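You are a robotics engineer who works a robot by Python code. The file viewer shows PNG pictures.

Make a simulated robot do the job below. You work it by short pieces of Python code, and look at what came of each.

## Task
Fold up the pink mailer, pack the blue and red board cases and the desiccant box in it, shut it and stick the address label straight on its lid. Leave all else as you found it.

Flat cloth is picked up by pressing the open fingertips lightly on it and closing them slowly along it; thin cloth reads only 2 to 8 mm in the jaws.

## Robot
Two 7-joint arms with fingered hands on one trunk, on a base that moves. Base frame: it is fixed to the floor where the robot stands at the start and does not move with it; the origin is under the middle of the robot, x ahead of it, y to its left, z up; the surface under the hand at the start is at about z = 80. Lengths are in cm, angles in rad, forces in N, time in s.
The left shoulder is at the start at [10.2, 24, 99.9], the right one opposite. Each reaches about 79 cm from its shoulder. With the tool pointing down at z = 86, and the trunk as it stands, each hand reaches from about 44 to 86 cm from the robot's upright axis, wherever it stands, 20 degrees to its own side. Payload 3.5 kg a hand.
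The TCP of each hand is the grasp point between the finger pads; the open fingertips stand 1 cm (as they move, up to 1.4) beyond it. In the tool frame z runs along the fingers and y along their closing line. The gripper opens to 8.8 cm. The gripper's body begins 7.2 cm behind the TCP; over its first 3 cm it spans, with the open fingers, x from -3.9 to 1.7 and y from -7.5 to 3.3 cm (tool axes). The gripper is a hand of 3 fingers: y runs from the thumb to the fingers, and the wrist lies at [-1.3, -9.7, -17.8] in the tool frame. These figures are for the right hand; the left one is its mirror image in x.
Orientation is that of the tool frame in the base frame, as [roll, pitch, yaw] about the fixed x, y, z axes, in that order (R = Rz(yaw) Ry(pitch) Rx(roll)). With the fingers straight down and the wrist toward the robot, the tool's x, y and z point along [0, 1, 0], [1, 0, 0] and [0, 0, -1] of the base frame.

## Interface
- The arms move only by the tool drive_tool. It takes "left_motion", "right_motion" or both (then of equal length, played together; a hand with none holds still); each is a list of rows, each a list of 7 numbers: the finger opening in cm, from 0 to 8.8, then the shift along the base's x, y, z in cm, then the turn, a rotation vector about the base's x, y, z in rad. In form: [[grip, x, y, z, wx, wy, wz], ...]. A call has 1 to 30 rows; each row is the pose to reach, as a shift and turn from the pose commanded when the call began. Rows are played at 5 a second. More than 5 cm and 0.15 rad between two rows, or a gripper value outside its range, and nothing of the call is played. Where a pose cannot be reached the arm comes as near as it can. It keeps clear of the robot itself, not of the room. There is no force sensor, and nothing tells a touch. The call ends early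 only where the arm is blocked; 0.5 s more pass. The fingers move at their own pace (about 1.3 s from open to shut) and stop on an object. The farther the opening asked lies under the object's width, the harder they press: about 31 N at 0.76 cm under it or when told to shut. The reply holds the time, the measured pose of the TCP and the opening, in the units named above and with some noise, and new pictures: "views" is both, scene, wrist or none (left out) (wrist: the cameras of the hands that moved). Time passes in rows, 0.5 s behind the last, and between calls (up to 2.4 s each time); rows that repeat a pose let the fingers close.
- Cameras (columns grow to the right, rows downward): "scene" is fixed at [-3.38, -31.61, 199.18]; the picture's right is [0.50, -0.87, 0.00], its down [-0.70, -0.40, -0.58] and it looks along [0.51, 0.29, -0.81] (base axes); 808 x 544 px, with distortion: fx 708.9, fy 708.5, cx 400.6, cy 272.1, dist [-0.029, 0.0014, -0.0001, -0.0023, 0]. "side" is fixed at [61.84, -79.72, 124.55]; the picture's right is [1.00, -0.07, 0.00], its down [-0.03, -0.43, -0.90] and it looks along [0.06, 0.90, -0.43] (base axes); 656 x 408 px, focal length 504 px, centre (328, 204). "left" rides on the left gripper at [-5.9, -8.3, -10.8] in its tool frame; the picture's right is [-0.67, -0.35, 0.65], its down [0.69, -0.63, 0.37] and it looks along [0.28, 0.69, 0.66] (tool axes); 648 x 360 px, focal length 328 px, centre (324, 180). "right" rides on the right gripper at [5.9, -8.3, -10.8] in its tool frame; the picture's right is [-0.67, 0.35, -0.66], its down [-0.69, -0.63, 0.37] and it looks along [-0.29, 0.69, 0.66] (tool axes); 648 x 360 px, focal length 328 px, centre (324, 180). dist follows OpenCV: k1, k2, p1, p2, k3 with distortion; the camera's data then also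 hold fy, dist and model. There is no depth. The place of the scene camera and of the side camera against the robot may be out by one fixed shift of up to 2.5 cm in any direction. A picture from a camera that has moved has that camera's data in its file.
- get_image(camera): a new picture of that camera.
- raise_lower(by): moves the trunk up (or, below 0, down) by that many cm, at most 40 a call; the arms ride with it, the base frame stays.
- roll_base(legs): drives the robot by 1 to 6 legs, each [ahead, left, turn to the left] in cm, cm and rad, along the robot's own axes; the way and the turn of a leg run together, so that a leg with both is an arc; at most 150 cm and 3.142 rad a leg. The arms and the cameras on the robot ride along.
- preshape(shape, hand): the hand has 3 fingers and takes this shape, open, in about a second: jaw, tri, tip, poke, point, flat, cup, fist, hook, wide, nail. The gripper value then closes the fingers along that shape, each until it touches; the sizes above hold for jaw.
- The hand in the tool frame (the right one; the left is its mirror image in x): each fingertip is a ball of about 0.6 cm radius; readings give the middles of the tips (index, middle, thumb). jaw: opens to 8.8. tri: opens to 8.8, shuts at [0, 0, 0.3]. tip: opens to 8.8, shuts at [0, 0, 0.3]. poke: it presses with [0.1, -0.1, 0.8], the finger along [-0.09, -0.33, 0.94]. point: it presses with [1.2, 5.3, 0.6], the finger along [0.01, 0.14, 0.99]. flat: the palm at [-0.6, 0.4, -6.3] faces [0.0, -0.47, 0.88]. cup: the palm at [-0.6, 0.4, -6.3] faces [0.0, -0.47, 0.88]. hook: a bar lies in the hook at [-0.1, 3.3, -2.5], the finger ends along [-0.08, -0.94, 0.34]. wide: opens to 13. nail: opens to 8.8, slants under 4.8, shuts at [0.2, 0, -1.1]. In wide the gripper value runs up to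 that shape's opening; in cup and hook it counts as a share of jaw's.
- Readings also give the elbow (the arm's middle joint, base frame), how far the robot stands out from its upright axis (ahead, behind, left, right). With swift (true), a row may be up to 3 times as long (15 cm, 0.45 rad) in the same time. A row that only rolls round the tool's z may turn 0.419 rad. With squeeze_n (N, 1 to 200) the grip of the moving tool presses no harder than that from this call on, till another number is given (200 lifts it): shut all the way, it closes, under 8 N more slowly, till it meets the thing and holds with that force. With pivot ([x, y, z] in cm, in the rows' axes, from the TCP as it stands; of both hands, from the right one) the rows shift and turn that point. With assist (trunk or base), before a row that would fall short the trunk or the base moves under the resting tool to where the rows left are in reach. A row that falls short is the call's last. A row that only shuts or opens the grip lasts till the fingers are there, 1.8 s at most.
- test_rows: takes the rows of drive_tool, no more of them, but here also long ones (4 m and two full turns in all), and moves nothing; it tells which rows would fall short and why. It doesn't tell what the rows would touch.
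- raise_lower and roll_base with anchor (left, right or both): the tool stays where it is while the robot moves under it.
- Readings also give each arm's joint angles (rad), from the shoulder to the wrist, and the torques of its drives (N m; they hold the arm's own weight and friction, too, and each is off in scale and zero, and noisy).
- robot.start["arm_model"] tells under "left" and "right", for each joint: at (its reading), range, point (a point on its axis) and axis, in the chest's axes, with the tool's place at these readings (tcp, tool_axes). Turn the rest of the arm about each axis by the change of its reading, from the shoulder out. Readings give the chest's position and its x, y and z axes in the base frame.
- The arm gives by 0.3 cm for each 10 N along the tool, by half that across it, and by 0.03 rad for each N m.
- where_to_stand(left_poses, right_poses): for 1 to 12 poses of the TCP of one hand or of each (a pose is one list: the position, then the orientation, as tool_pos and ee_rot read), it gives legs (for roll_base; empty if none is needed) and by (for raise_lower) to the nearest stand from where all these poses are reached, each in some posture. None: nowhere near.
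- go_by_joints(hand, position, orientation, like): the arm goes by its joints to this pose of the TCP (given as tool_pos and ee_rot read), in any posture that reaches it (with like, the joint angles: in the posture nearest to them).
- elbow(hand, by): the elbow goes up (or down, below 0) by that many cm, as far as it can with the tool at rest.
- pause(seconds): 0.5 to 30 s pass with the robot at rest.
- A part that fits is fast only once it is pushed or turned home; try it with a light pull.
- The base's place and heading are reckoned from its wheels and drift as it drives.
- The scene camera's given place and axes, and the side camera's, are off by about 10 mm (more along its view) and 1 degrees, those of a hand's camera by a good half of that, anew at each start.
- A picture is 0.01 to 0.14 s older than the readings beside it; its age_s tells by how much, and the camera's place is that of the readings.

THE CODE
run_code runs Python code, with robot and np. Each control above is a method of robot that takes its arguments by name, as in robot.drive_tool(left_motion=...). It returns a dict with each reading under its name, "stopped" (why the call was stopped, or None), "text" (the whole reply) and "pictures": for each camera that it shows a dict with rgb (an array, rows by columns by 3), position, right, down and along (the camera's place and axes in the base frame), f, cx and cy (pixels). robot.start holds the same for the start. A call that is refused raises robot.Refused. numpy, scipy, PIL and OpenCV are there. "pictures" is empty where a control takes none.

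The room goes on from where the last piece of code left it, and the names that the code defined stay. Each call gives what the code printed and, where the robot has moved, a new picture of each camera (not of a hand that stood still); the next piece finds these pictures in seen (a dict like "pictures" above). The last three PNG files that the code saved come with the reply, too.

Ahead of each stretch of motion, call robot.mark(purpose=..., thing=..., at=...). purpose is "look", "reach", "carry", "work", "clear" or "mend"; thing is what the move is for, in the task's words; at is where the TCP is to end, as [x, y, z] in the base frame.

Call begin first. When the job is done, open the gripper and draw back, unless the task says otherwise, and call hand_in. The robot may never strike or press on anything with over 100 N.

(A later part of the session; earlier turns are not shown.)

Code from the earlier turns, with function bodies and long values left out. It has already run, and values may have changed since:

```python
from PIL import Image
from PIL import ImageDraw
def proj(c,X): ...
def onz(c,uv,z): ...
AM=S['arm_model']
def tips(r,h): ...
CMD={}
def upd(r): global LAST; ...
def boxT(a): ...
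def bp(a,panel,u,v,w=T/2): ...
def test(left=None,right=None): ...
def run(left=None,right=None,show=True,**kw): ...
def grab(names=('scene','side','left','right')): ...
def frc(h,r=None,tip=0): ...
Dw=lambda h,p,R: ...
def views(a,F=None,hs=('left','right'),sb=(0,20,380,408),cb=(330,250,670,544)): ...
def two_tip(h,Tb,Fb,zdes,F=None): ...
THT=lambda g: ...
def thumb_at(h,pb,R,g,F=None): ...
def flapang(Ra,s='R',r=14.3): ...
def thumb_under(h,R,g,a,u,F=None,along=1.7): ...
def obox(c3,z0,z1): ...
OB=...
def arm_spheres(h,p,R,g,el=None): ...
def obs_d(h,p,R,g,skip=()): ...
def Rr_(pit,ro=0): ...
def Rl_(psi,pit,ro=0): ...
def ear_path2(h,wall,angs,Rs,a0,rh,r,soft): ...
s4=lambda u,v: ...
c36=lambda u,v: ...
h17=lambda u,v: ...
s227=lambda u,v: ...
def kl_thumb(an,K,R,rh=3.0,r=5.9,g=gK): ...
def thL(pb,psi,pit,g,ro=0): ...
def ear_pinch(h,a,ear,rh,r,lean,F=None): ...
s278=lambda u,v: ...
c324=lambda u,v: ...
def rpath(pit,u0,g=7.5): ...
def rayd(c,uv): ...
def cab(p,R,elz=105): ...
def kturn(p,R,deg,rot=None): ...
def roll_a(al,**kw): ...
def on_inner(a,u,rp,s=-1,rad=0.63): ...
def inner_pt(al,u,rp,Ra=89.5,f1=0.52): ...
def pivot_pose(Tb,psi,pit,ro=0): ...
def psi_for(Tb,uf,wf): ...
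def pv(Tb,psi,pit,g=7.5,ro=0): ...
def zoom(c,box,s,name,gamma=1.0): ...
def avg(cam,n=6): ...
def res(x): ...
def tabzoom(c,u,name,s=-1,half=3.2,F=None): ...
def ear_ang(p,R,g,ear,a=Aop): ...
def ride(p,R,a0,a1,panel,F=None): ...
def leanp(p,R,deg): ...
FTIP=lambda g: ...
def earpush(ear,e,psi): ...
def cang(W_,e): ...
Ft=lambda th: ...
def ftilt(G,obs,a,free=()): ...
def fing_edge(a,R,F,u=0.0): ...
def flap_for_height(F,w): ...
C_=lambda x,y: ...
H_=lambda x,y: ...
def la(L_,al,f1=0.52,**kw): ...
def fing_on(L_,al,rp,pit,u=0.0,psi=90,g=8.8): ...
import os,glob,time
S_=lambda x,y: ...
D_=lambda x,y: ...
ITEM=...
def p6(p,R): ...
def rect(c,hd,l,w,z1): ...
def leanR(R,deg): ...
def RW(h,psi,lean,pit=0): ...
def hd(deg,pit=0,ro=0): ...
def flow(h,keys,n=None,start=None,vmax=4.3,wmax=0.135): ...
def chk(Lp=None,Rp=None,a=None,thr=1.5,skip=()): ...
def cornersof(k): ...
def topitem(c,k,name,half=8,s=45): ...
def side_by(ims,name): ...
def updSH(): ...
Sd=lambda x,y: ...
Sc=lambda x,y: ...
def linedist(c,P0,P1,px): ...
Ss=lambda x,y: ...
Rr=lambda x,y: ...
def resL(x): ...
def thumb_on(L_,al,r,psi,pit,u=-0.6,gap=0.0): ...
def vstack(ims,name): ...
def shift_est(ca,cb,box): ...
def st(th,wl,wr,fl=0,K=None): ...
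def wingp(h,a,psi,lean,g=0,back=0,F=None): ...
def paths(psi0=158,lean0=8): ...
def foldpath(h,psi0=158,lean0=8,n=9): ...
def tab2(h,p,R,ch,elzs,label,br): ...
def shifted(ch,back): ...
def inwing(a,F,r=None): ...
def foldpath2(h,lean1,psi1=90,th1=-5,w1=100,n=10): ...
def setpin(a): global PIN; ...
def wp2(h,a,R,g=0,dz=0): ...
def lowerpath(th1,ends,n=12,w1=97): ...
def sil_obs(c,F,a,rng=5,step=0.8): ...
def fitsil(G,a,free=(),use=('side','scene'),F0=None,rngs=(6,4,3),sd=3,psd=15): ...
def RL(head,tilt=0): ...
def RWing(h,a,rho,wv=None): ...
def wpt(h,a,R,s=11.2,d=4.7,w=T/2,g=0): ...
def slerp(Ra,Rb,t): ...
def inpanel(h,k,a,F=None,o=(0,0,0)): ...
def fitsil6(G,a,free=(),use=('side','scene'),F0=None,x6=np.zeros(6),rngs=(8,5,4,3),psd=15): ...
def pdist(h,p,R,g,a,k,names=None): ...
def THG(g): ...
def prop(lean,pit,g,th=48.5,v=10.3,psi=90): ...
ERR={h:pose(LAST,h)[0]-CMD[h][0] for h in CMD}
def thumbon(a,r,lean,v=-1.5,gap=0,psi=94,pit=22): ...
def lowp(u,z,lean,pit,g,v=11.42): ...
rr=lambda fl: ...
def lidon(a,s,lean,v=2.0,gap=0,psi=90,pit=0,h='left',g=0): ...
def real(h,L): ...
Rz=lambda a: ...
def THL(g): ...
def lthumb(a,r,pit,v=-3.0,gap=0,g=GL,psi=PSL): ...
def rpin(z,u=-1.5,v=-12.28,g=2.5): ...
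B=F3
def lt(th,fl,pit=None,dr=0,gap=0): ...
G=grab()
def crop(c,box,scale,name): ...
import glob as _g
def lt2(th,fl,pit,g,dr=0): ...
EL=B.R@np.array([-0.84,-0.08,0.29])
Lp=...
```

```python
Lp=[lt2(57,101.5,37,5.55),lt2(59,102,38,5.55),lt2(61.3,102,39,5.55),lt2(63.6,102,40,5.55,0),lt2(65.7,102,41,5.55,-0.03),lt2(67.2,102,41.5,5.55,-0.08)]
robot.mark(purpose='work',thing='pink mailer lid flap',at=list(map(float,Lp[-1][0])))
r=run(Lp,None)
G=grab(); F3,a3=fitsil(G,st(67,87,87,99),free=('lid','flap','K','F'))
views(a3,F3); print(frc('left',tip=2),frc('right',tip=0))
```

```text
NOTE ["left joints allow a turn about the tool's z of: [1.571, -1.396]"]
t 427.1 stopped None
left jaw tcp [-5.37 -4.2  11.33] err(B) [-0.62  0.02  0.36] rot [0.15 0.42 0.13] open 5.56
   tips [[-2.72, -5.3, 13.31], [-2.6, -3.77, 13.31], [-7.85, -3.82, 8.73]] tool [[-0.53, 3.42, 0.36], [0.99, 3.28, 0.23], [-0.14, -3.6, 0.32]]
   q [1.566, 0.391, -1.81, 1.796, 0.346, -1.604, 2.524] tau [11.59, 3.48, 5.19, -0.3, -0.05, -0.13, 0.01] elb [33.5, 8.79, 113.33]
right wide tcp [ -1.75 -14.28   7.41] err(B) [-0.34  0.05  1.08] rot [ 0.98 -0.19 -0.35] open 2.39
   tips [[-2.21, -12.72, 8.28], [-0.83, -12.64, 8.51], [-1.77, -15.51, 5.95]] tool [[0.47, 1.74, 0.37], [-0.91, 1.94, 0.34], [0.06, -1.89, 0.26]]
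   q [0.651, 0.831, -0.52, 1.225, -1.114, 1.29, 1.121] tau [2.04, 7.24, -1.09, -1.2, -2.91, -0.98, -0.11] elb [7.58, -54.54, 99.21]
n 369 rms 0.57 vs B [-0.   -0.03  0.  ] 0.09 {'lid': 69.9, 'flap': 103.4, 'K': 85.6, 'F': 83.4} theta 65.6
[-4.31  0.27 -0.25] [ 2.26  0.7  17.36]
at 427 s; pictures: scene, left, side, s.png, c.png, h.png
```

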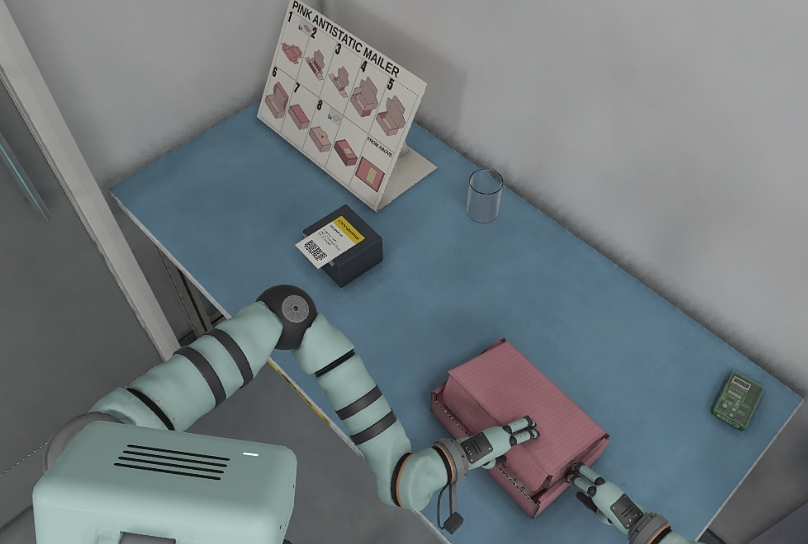

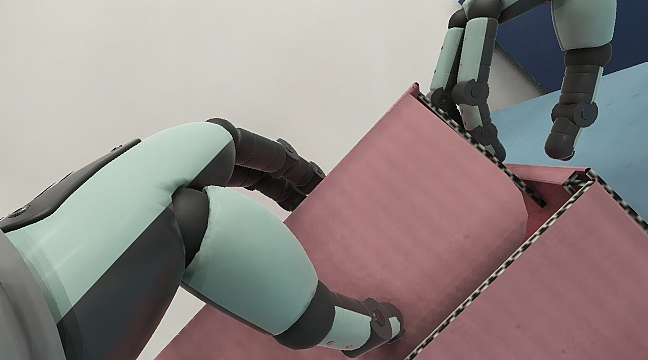

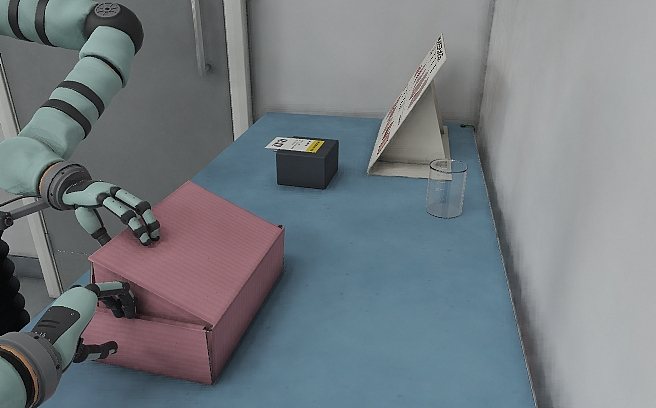

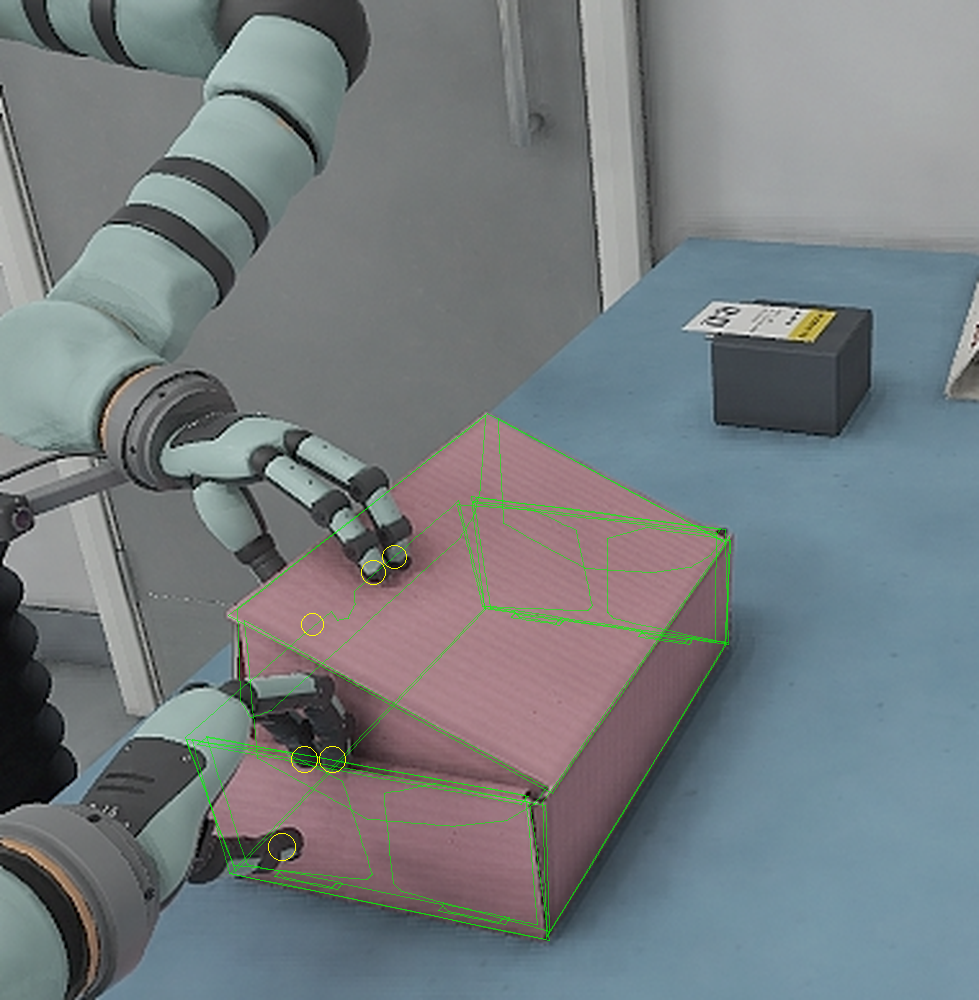

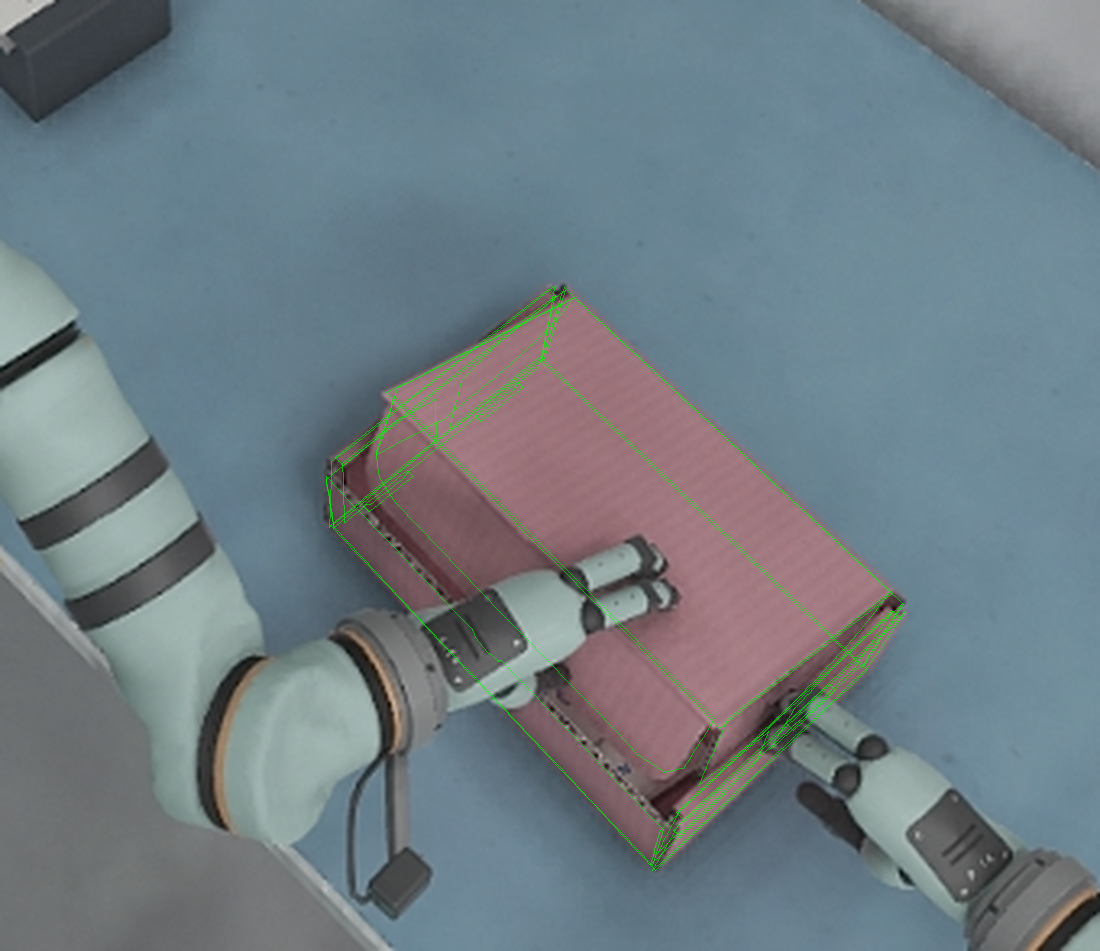

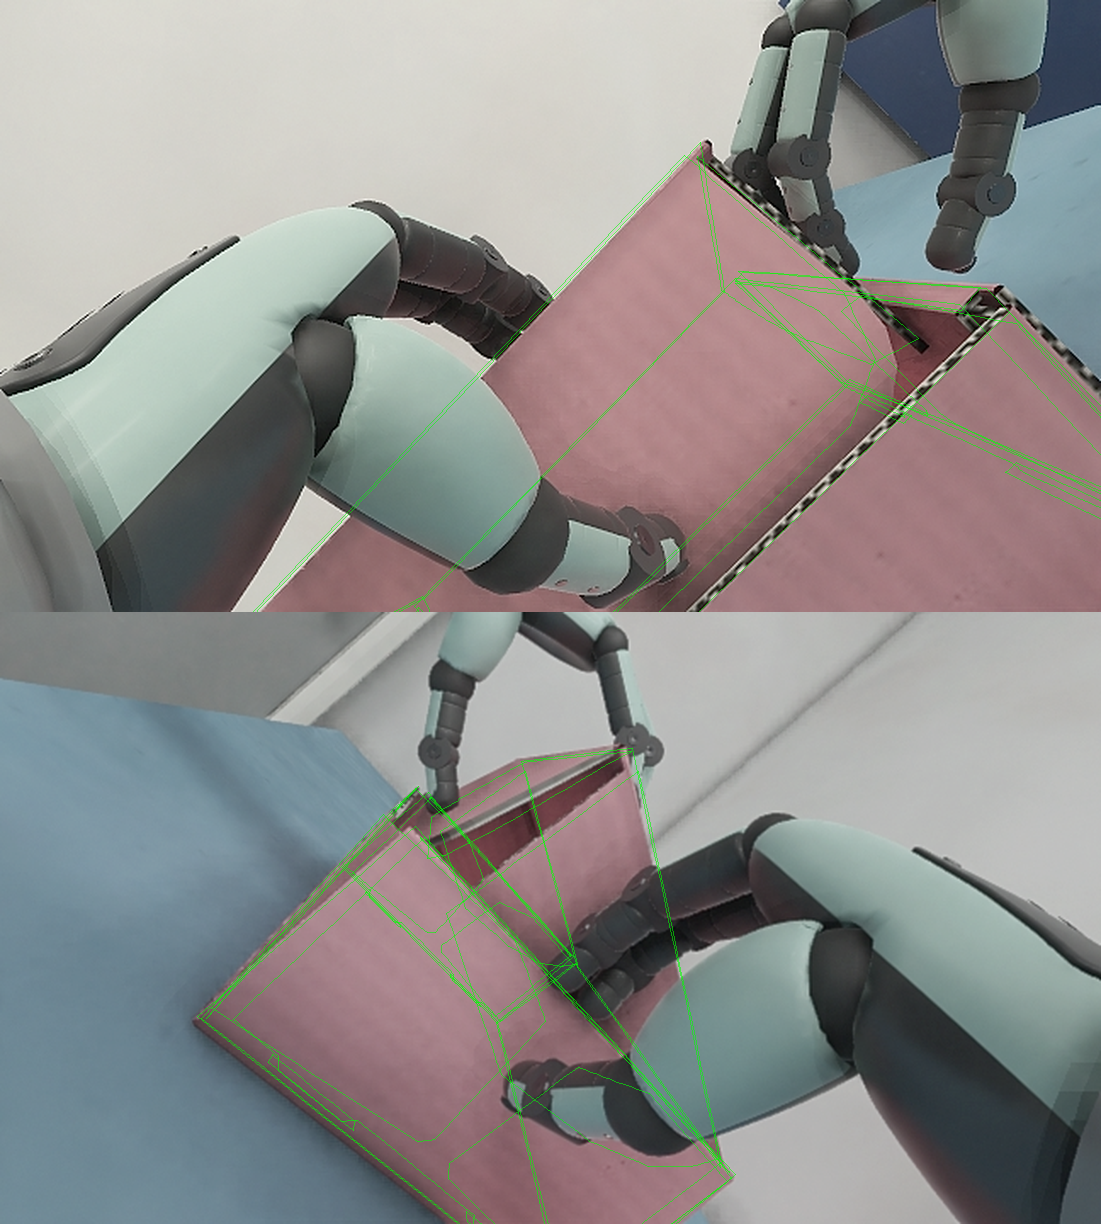

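```python
ERR['left']=B.R@np.array([-0.65,0.02,0.33])
FM=np.array([0.23,3.35,0.3])   # middle of the two fingertips at g 5.55
def lpress(th,pit,s,v=-4.5,g=5.55,psi=12):
    R=RW('left',psi,0,pit); X=B.w(bp(st(th,87,87,90),'lid',15.7+s,v,-0.62)); return (X-R@FM-ERR['left'],R,g)
Xl=(np.linalg.inv(boxT(st(65.8,87,87,100))['lid'])@np.r_[B.l(tips(LAST,'left')[:2].mean(0)),1]); print('now on lid',Xl[:3]-[15.7,0,0])
print(B.l(CMD['left'][0]),B.l(lpress(65.8,41.5,Xl[0]-15.7)[0]))
s0=Xl[0]-15.7
sch=[(67.8,37.5),(70.5,31.5),(73.5,25),(76.5,19),(79.5,13.5),(82.5,9),(85.5,6),(88,4.5),(89.7,4),(90.7,4)]
Lp=[lpress(t,p_,s0+0.03*i) for i,(t,p_) in enumerate(sch)]
for (p,R,g),(t,_) in zip(real('left',Lp),sch): print(t,'thumb',B.l(p+R@np.array([-0.14,-3.6,0.32])).round(2),'thF %.2f %s'%pdist('left',p,R,g,{**st(t,87,87,90),'F':84},'F'))
chk(real('left',Lp),None,[st(t,87,87,88) for t,_ in sch]); print(test(Lp,None)['text'])
```

```text
now on lid [12.54 -4.53 -0.4 ]
[-4.75 -4.21 10.97] [-4.61 -4.18 11.19]
67.8 thumb [-8.22 -3.72  8.87] thF 0.88 thtip
70.5 thumb [-8.9  -3.63  8.94] thF 0.74 thtip
73.5 thumb [-9.53 -3.55  9.03] thF 0.89 thtip
76.5 thumb [-10.03  -3.5    9.08] thF 1.12 thtip
79.5 thumb [-10.42  -3.46   9.09] thF 1.33 thtip
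82.5 thumb [-10.7   -3.44   8.98] thF 1.42 thtip
85.5 thumb [-10.88  -3.43   8.68] thF 1.38 thtip
88 thumb [-10.99  -3.42   8.31] thF 1.30 thtip
89.7 thumb [-11.05  -3.42   7.99] thF 1.26 thtip
90.7 thumb [-11.1   -3.42   7.77] thF 1.27 thtip
0 L [-5.6 -4.1 11.3] Dw41 ['F:thtip 0.75', 'lid:ixtip 0.03', 'flap:thtip -0.65'] 
1 L [-6.  -4.1 11.1] Dw41 ['F:thtip 0.72', 'lid:ixtip 0.04', 'flap:thtip 0.22'] 
2 L [-6.4 -4.1 10.8] Dw41 ['F:thtip 0.97', 'lid:ixtip 0.05', 'flap:thtip 1.06'] 
3 L [-6.8 -4.  10.6] Dw41 ['F:thtip 1.26', 'lid:ixtip 0.06'] 
4 L [-7.  -4.  10.2] Dw42 ['F:thtip 1.50', 'lid:ixtip 0.07'] 
5 L [-7.2 -4.   9.9] Dw43 ['lid:ixtip 0.08'] 
6 L [-7.4 -4.   9.4] Dw43 ['lid:ixtip 0.09'] 
7 L [-7.5 -4.   8.9] Dw44 ['lid:ixtip 0.10'] 
8 L [-7.5 -4.   8.6] Dw44 ['lid:ixtip 0.10'] 
9 L [-7.6 -4.   8.3] Dw44 ['lid:mitip 0.10'] 
every row is in reach
left fingertips at the last pose, as now bent (base frame): [[42.7, -27.3, 88.2], [43.3, -25.9, 88.2], [37.0, -23.4, 87.8]]
every row is in reach
left fingertips at the last pose, as now bent (base frame): [[42.7, -27.3, 88.2], [43.3, -25.9, 88.2], [37.0, -23.4, 87.8]]
at 427 s; pictures: scene, side
```

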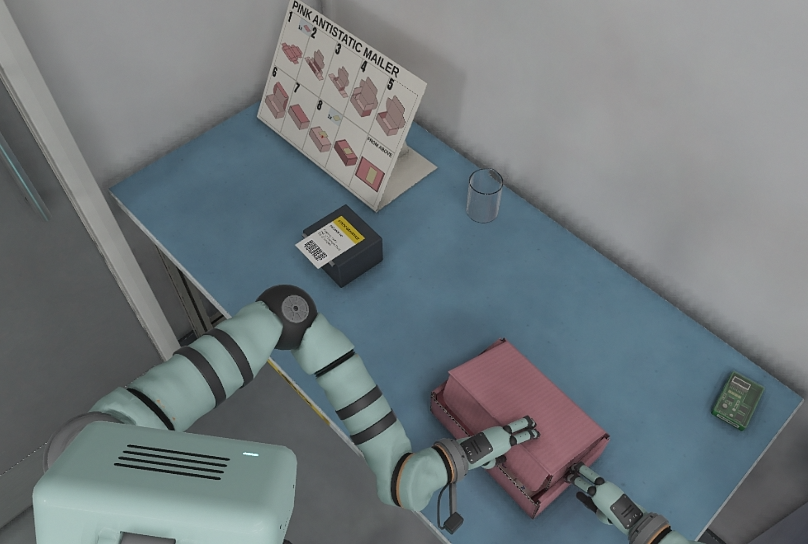

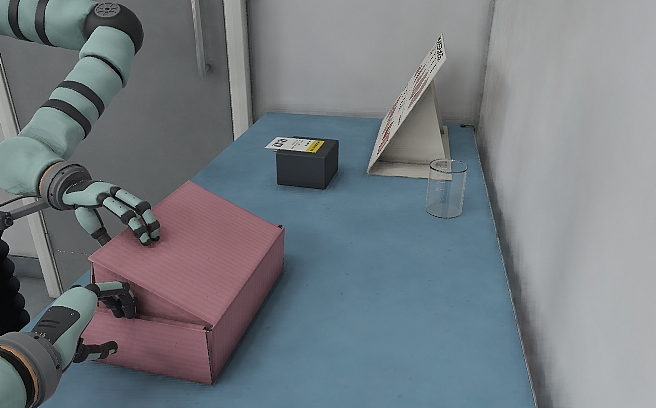

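```python
sch=[(69.2,38.5),(72,32),(75,25),(78,19),(81,13.5),(84,9),(86.8,6),(89,4.5),(90.5,4),(91.4,4)]
Lp=[lpress(t,p_,s0+0.03*i) for i,(t,p_) in enumerate(sch)]
robot.mark(purpose='work',thing='pink mailer lid',at=list(map(float,Lp[-1][0])))
r=run(Lp,None)
G=grab(); F3,a3=fitsil(G,st(89.5,87,87,85),free=('lid','K','F'))
views(a3,F3); print(frc('left',tip=0),frc('right',tip=0))
```

```text
NOTE ["left joints allow a turn about the tool's z of: [0.698, -1.222]"]
t 429.6 stopped None
left jaw tcp [-7.38 -3.95  8.15] err(B) [-0.45  0.09  0.3 ] rot [0.19 0.09 0.07] open 5.5
   tips [[-4.13, -5.18, 8.02], [-3.93, -3.67, 8.11], [-10.72, -3.26, 7.58]] tool [[-0.53, 3.42, 0.36], [0.99, 3.3, 0.27], [-0.02, -3.44, 0.34]]
   q [1.775, 0.386, -1.791, 1.655, 1.098, -1.133, 1.991] tau [11.16, 3.23, 4.87, -0.45, 0.21, -0.03, 0.04] elb [33.07, 6.77, 119.61]
right wide tcp [ -1.71 -14.23   7.4 ] err(B) [-0.3   0.1   1.07] rot [ 0.97 -0.3  -0.29] open 2.42
   tips [[-2.28, -12.54, 8.35], [-0.8, -12.6, 8.5], [-1.73, -15.46, 5.94]] tool [[0.58, 1.9, 0.39], [-0.91, 1.94, 0.34], [0.06, -1.89, 0.26]]
   q [0.649, 0.831, -0.52, 1.229, -1.114, 1.288, 1.121] tau [1.4, 7.49, -1.2, -1.48, -3.02, -0.96, -0.08] elb [7.58, -54.54, 99.21]
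n 314 rms 0.51 vs B [ 0.01 -0.02  0.  ] 0.06 {'lid': 86.5, 'K': 85.6, 'F': 86.4} theta 82.0
[-0.61  0.04  4.12] [ 2.75  1.58 17.57]
at 430 s; pictures: scene, left, side, s.png, c.png, h.png
```

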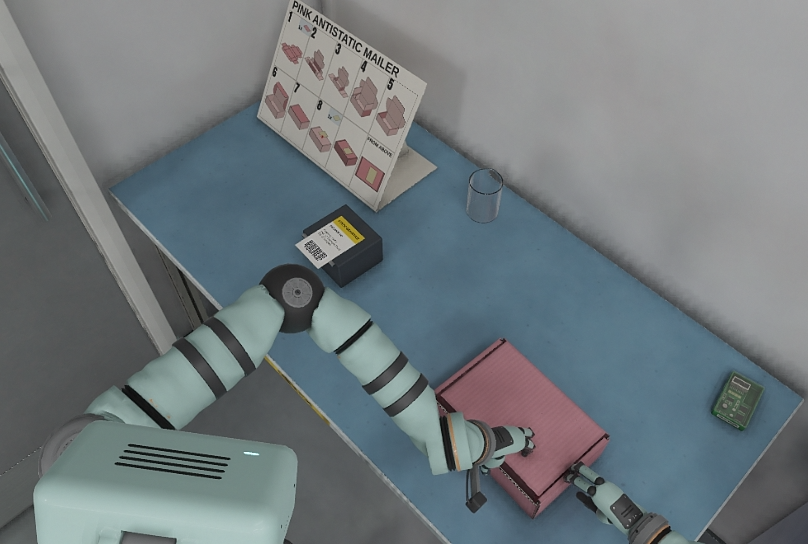

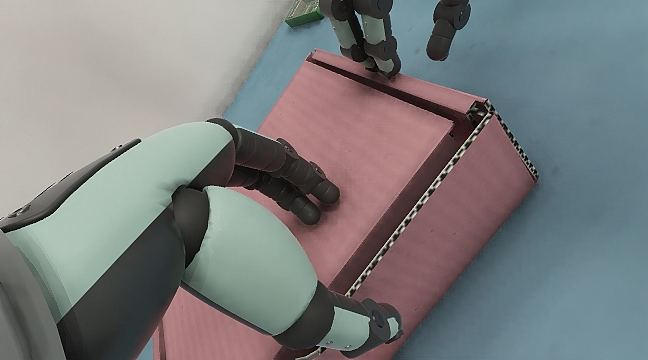

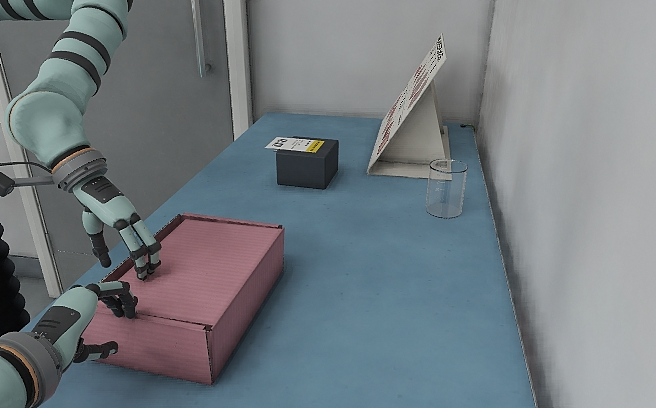

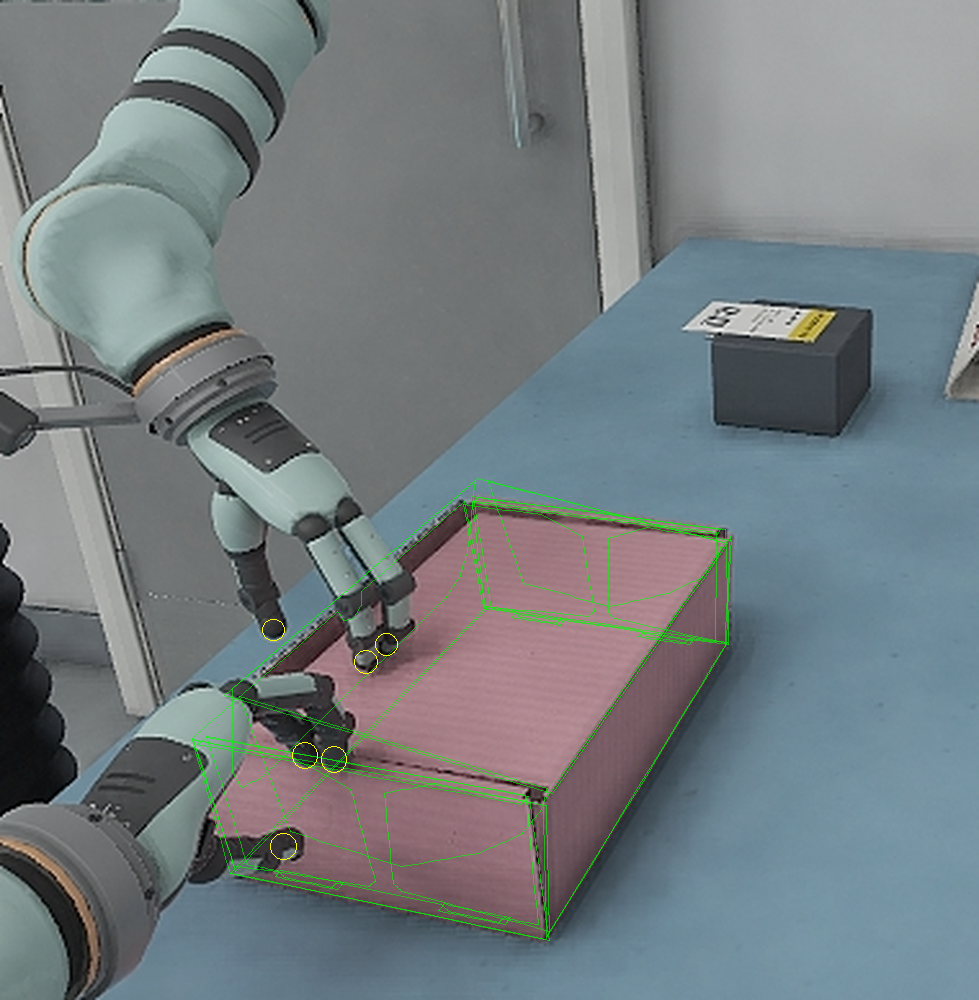

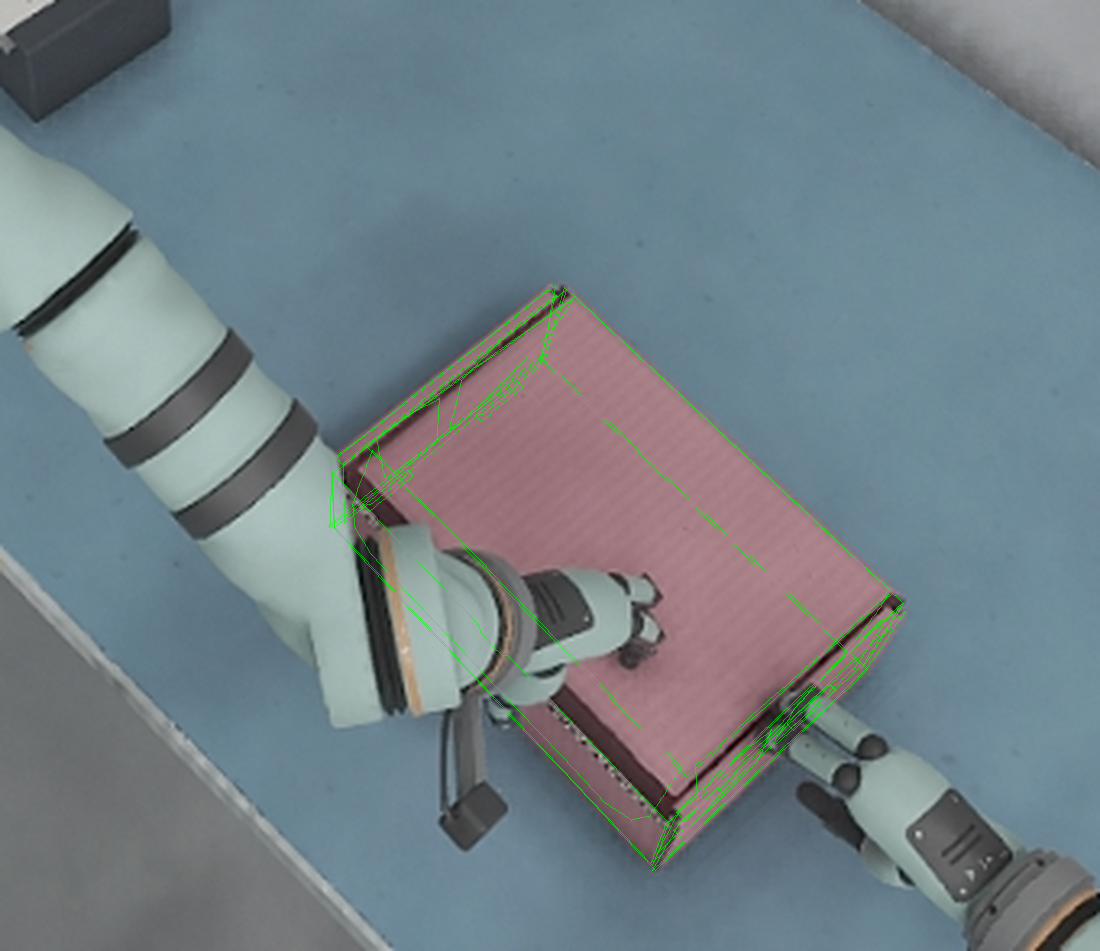

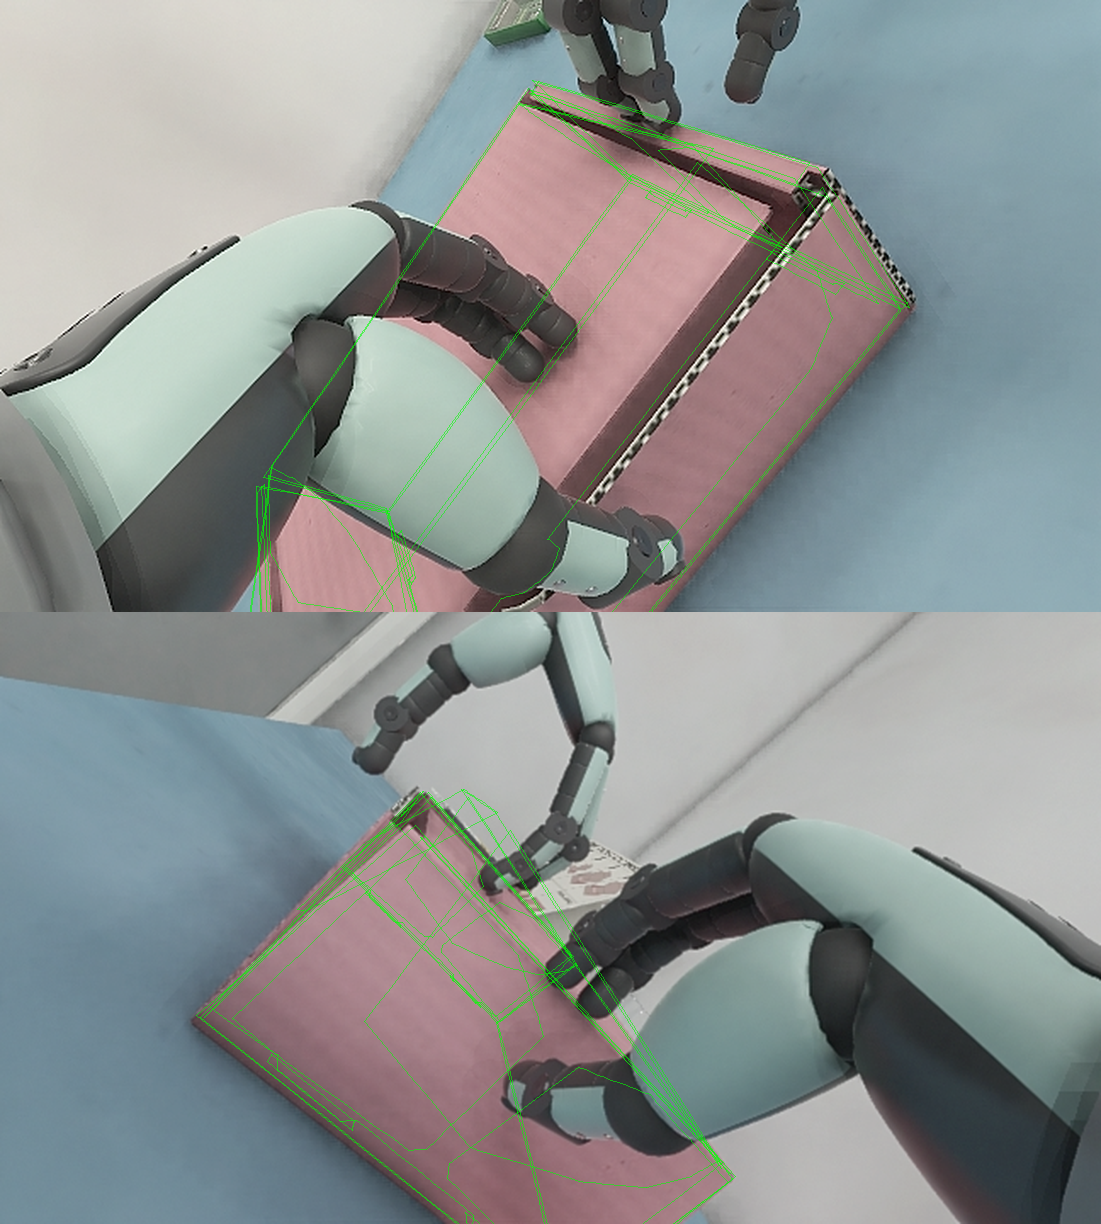

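```python
def drawlid(c,ths,box,scale,name,F=None,K=85.7):
    F=F or B
    im=Image.fromarray(np.asarray(c['rgb']).astype(np.uint8)).crop(box); im=im.resize((int(im.width*scale),int(im.height*scale)),Image.BICUBIC); d=ImageDraw.Draw(im)
    for th,col in zip(ths,('cyan','lime','yellow','red')):
        a=st(th,87,87,85,K=K)
        for uv in [(31.4,11.3),(31.4,-11.3),(15.7,11.3),(15.7,-11.3)]:
            q=(np.ravel(proj(c,F.w(bp(a,'lid',*uv,0))[None]))+0.5-np.array(box[:2]))*scale; d.ellipse([q[0]-3,q[1]-3,q[0]+3,q[1]+3],outline=col)
    im.save(name); return im
drawlid(G['side'],(86,90,92),(150,195,300,245),8,'a.png'); drawlid(G['scene'],(86,90,92),(420,325,620,525),5.5,'b.png'); drawlid(G['left'],(86,90,92),(290,30,560,220),4,'c.png');
```

```text
at 430 s; pictures: a.png, b.png, c.png
```

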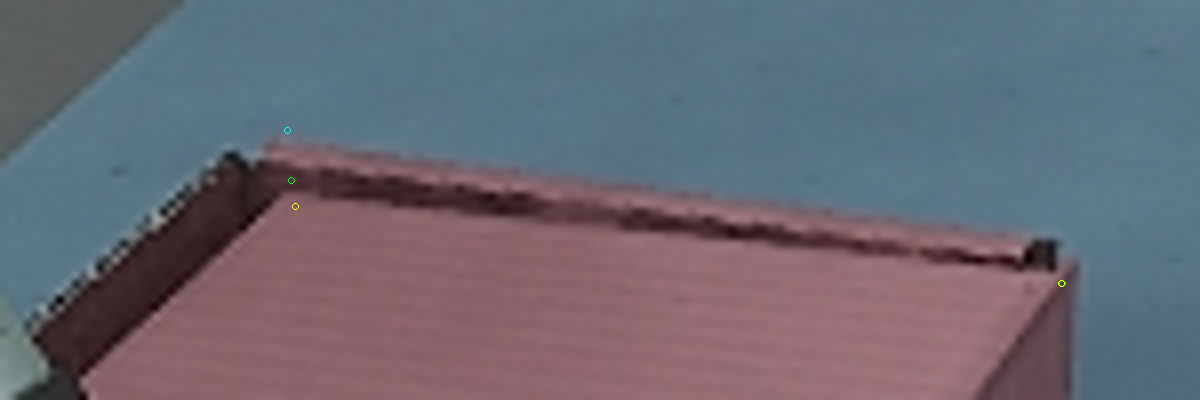

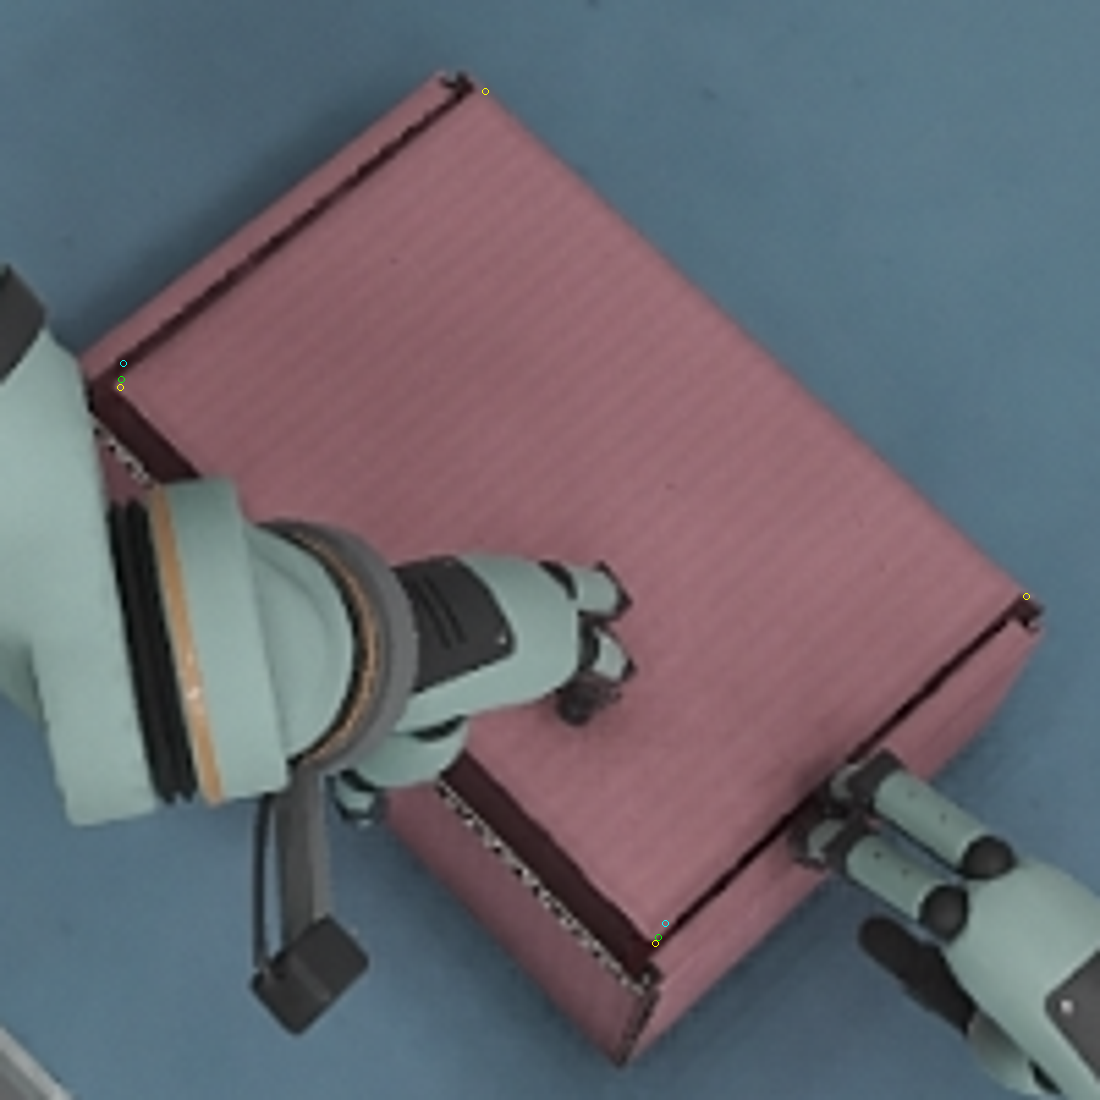

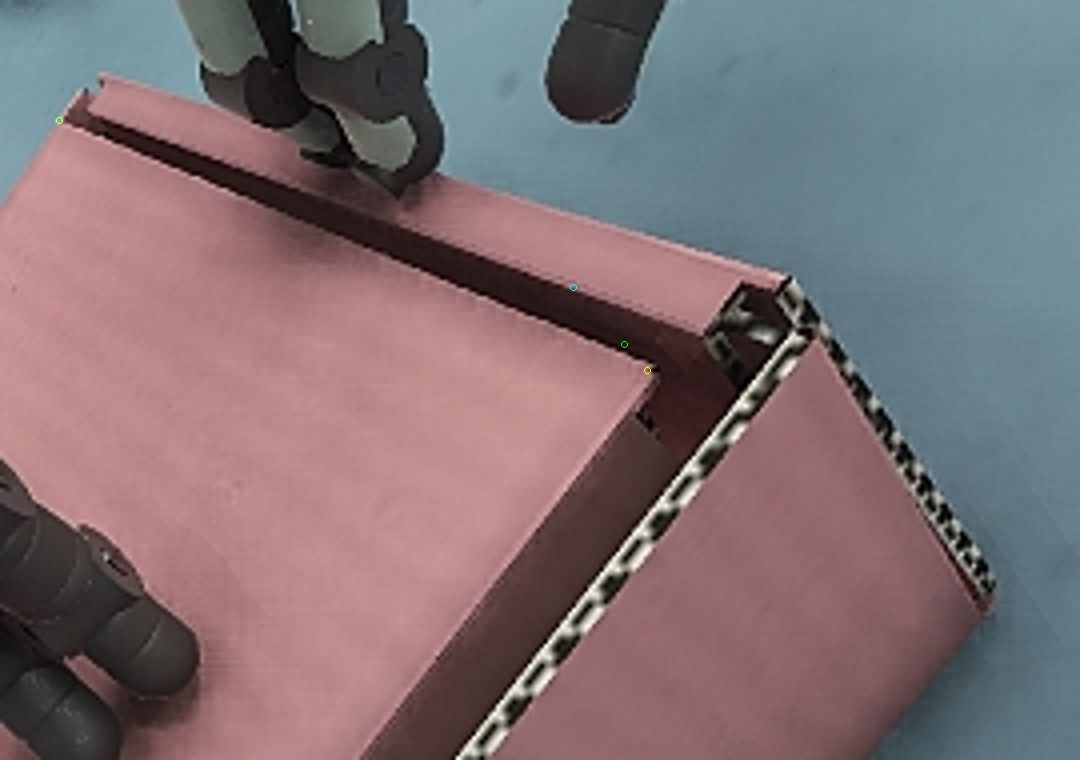

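```python
Av=avg('scene',8) if False else None
print(OB)
print([ (j['range']) for j in AM['left']['joints']] if 'joints' in AM['left'] else AM['left'])
```

```text
{'label': (array([56.5, 22.2]), array([10.8, -3.7]), array([2.4, 7.3]), 87.0, 87.6), 'disp': (array([58.9, 19.3]), array([10.1 , -3.55]), array([ 3.9 , 10.98]), 80, 87.35), 'beaker': (array([87.,  0.]), array([8., 0.]), array([-0.,  8.]), 80, 91), 'card': (array([79.5, 23.7]), array([15., -4.]), array([10.5, 40. ]), 80, 83)}
{'at': [-0.21764, 1.65841, 1.41372, 2.04867, 2.49495, -2.14047, 1.29294], 'range': [[-1.15192, 2.96706], [-0.40143, 2.56563], [-2.56563, 2.56563], [0.03491, 2.51327], [-2.86234, 2.86234], [-2.86234, 2.86234], [-3.00197, 3.00197]], 'point': [[3.6, 17.13, 0.06], [3.17, 23.86, 0.11], [2.75, 32.84, 0.96], [2.81, 53.6, 5.62], [6.27, 51.3, 14.27], [12.86, 41.18, 29.5], [17.43, 41.19, 26.45]], 'axis': [[0.0016, -0.9549, -0.297], [0.9771, 0.0647, -0.2028], [0.0464, -0.9945, -0.0937], [0.9326, 0.0767, -0.3527], [-0.3392, 0.5204, -0.7837], [-0.8785, -0.2365, -0.415], [-0.8314, -0.0016, 0.5557]], 'slides': [False, False, False, False, False, False, False], 'tcp': [27.87, 39.95, 15.91], 'tool_axes': [[-0.0001, 1.0, 0.0027], [0.9441, -0.0008, 0.3296], [0.3296, 0.0026, -0.9441]]}
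at 430 s; pictures: none, as the robot has not moved
```

View card.png

```text
The path card.png is not an absolute path, it should start with `/`. Maybe you meant /card.png?
```

```python
Sc=avg('scene',10); Sd=avg('side',10)
crop(Sc,(290,90,410,210),9,'a.png'); crop(Sc,(280,190,400,300),9,'b.png'); crop(Sd,(255,120,355,200),11,'c.png'); print(os.getcwd())
```

```text
/workdir/runs/start0
at 430 s; pictures: a.png, b.png, c.png
```

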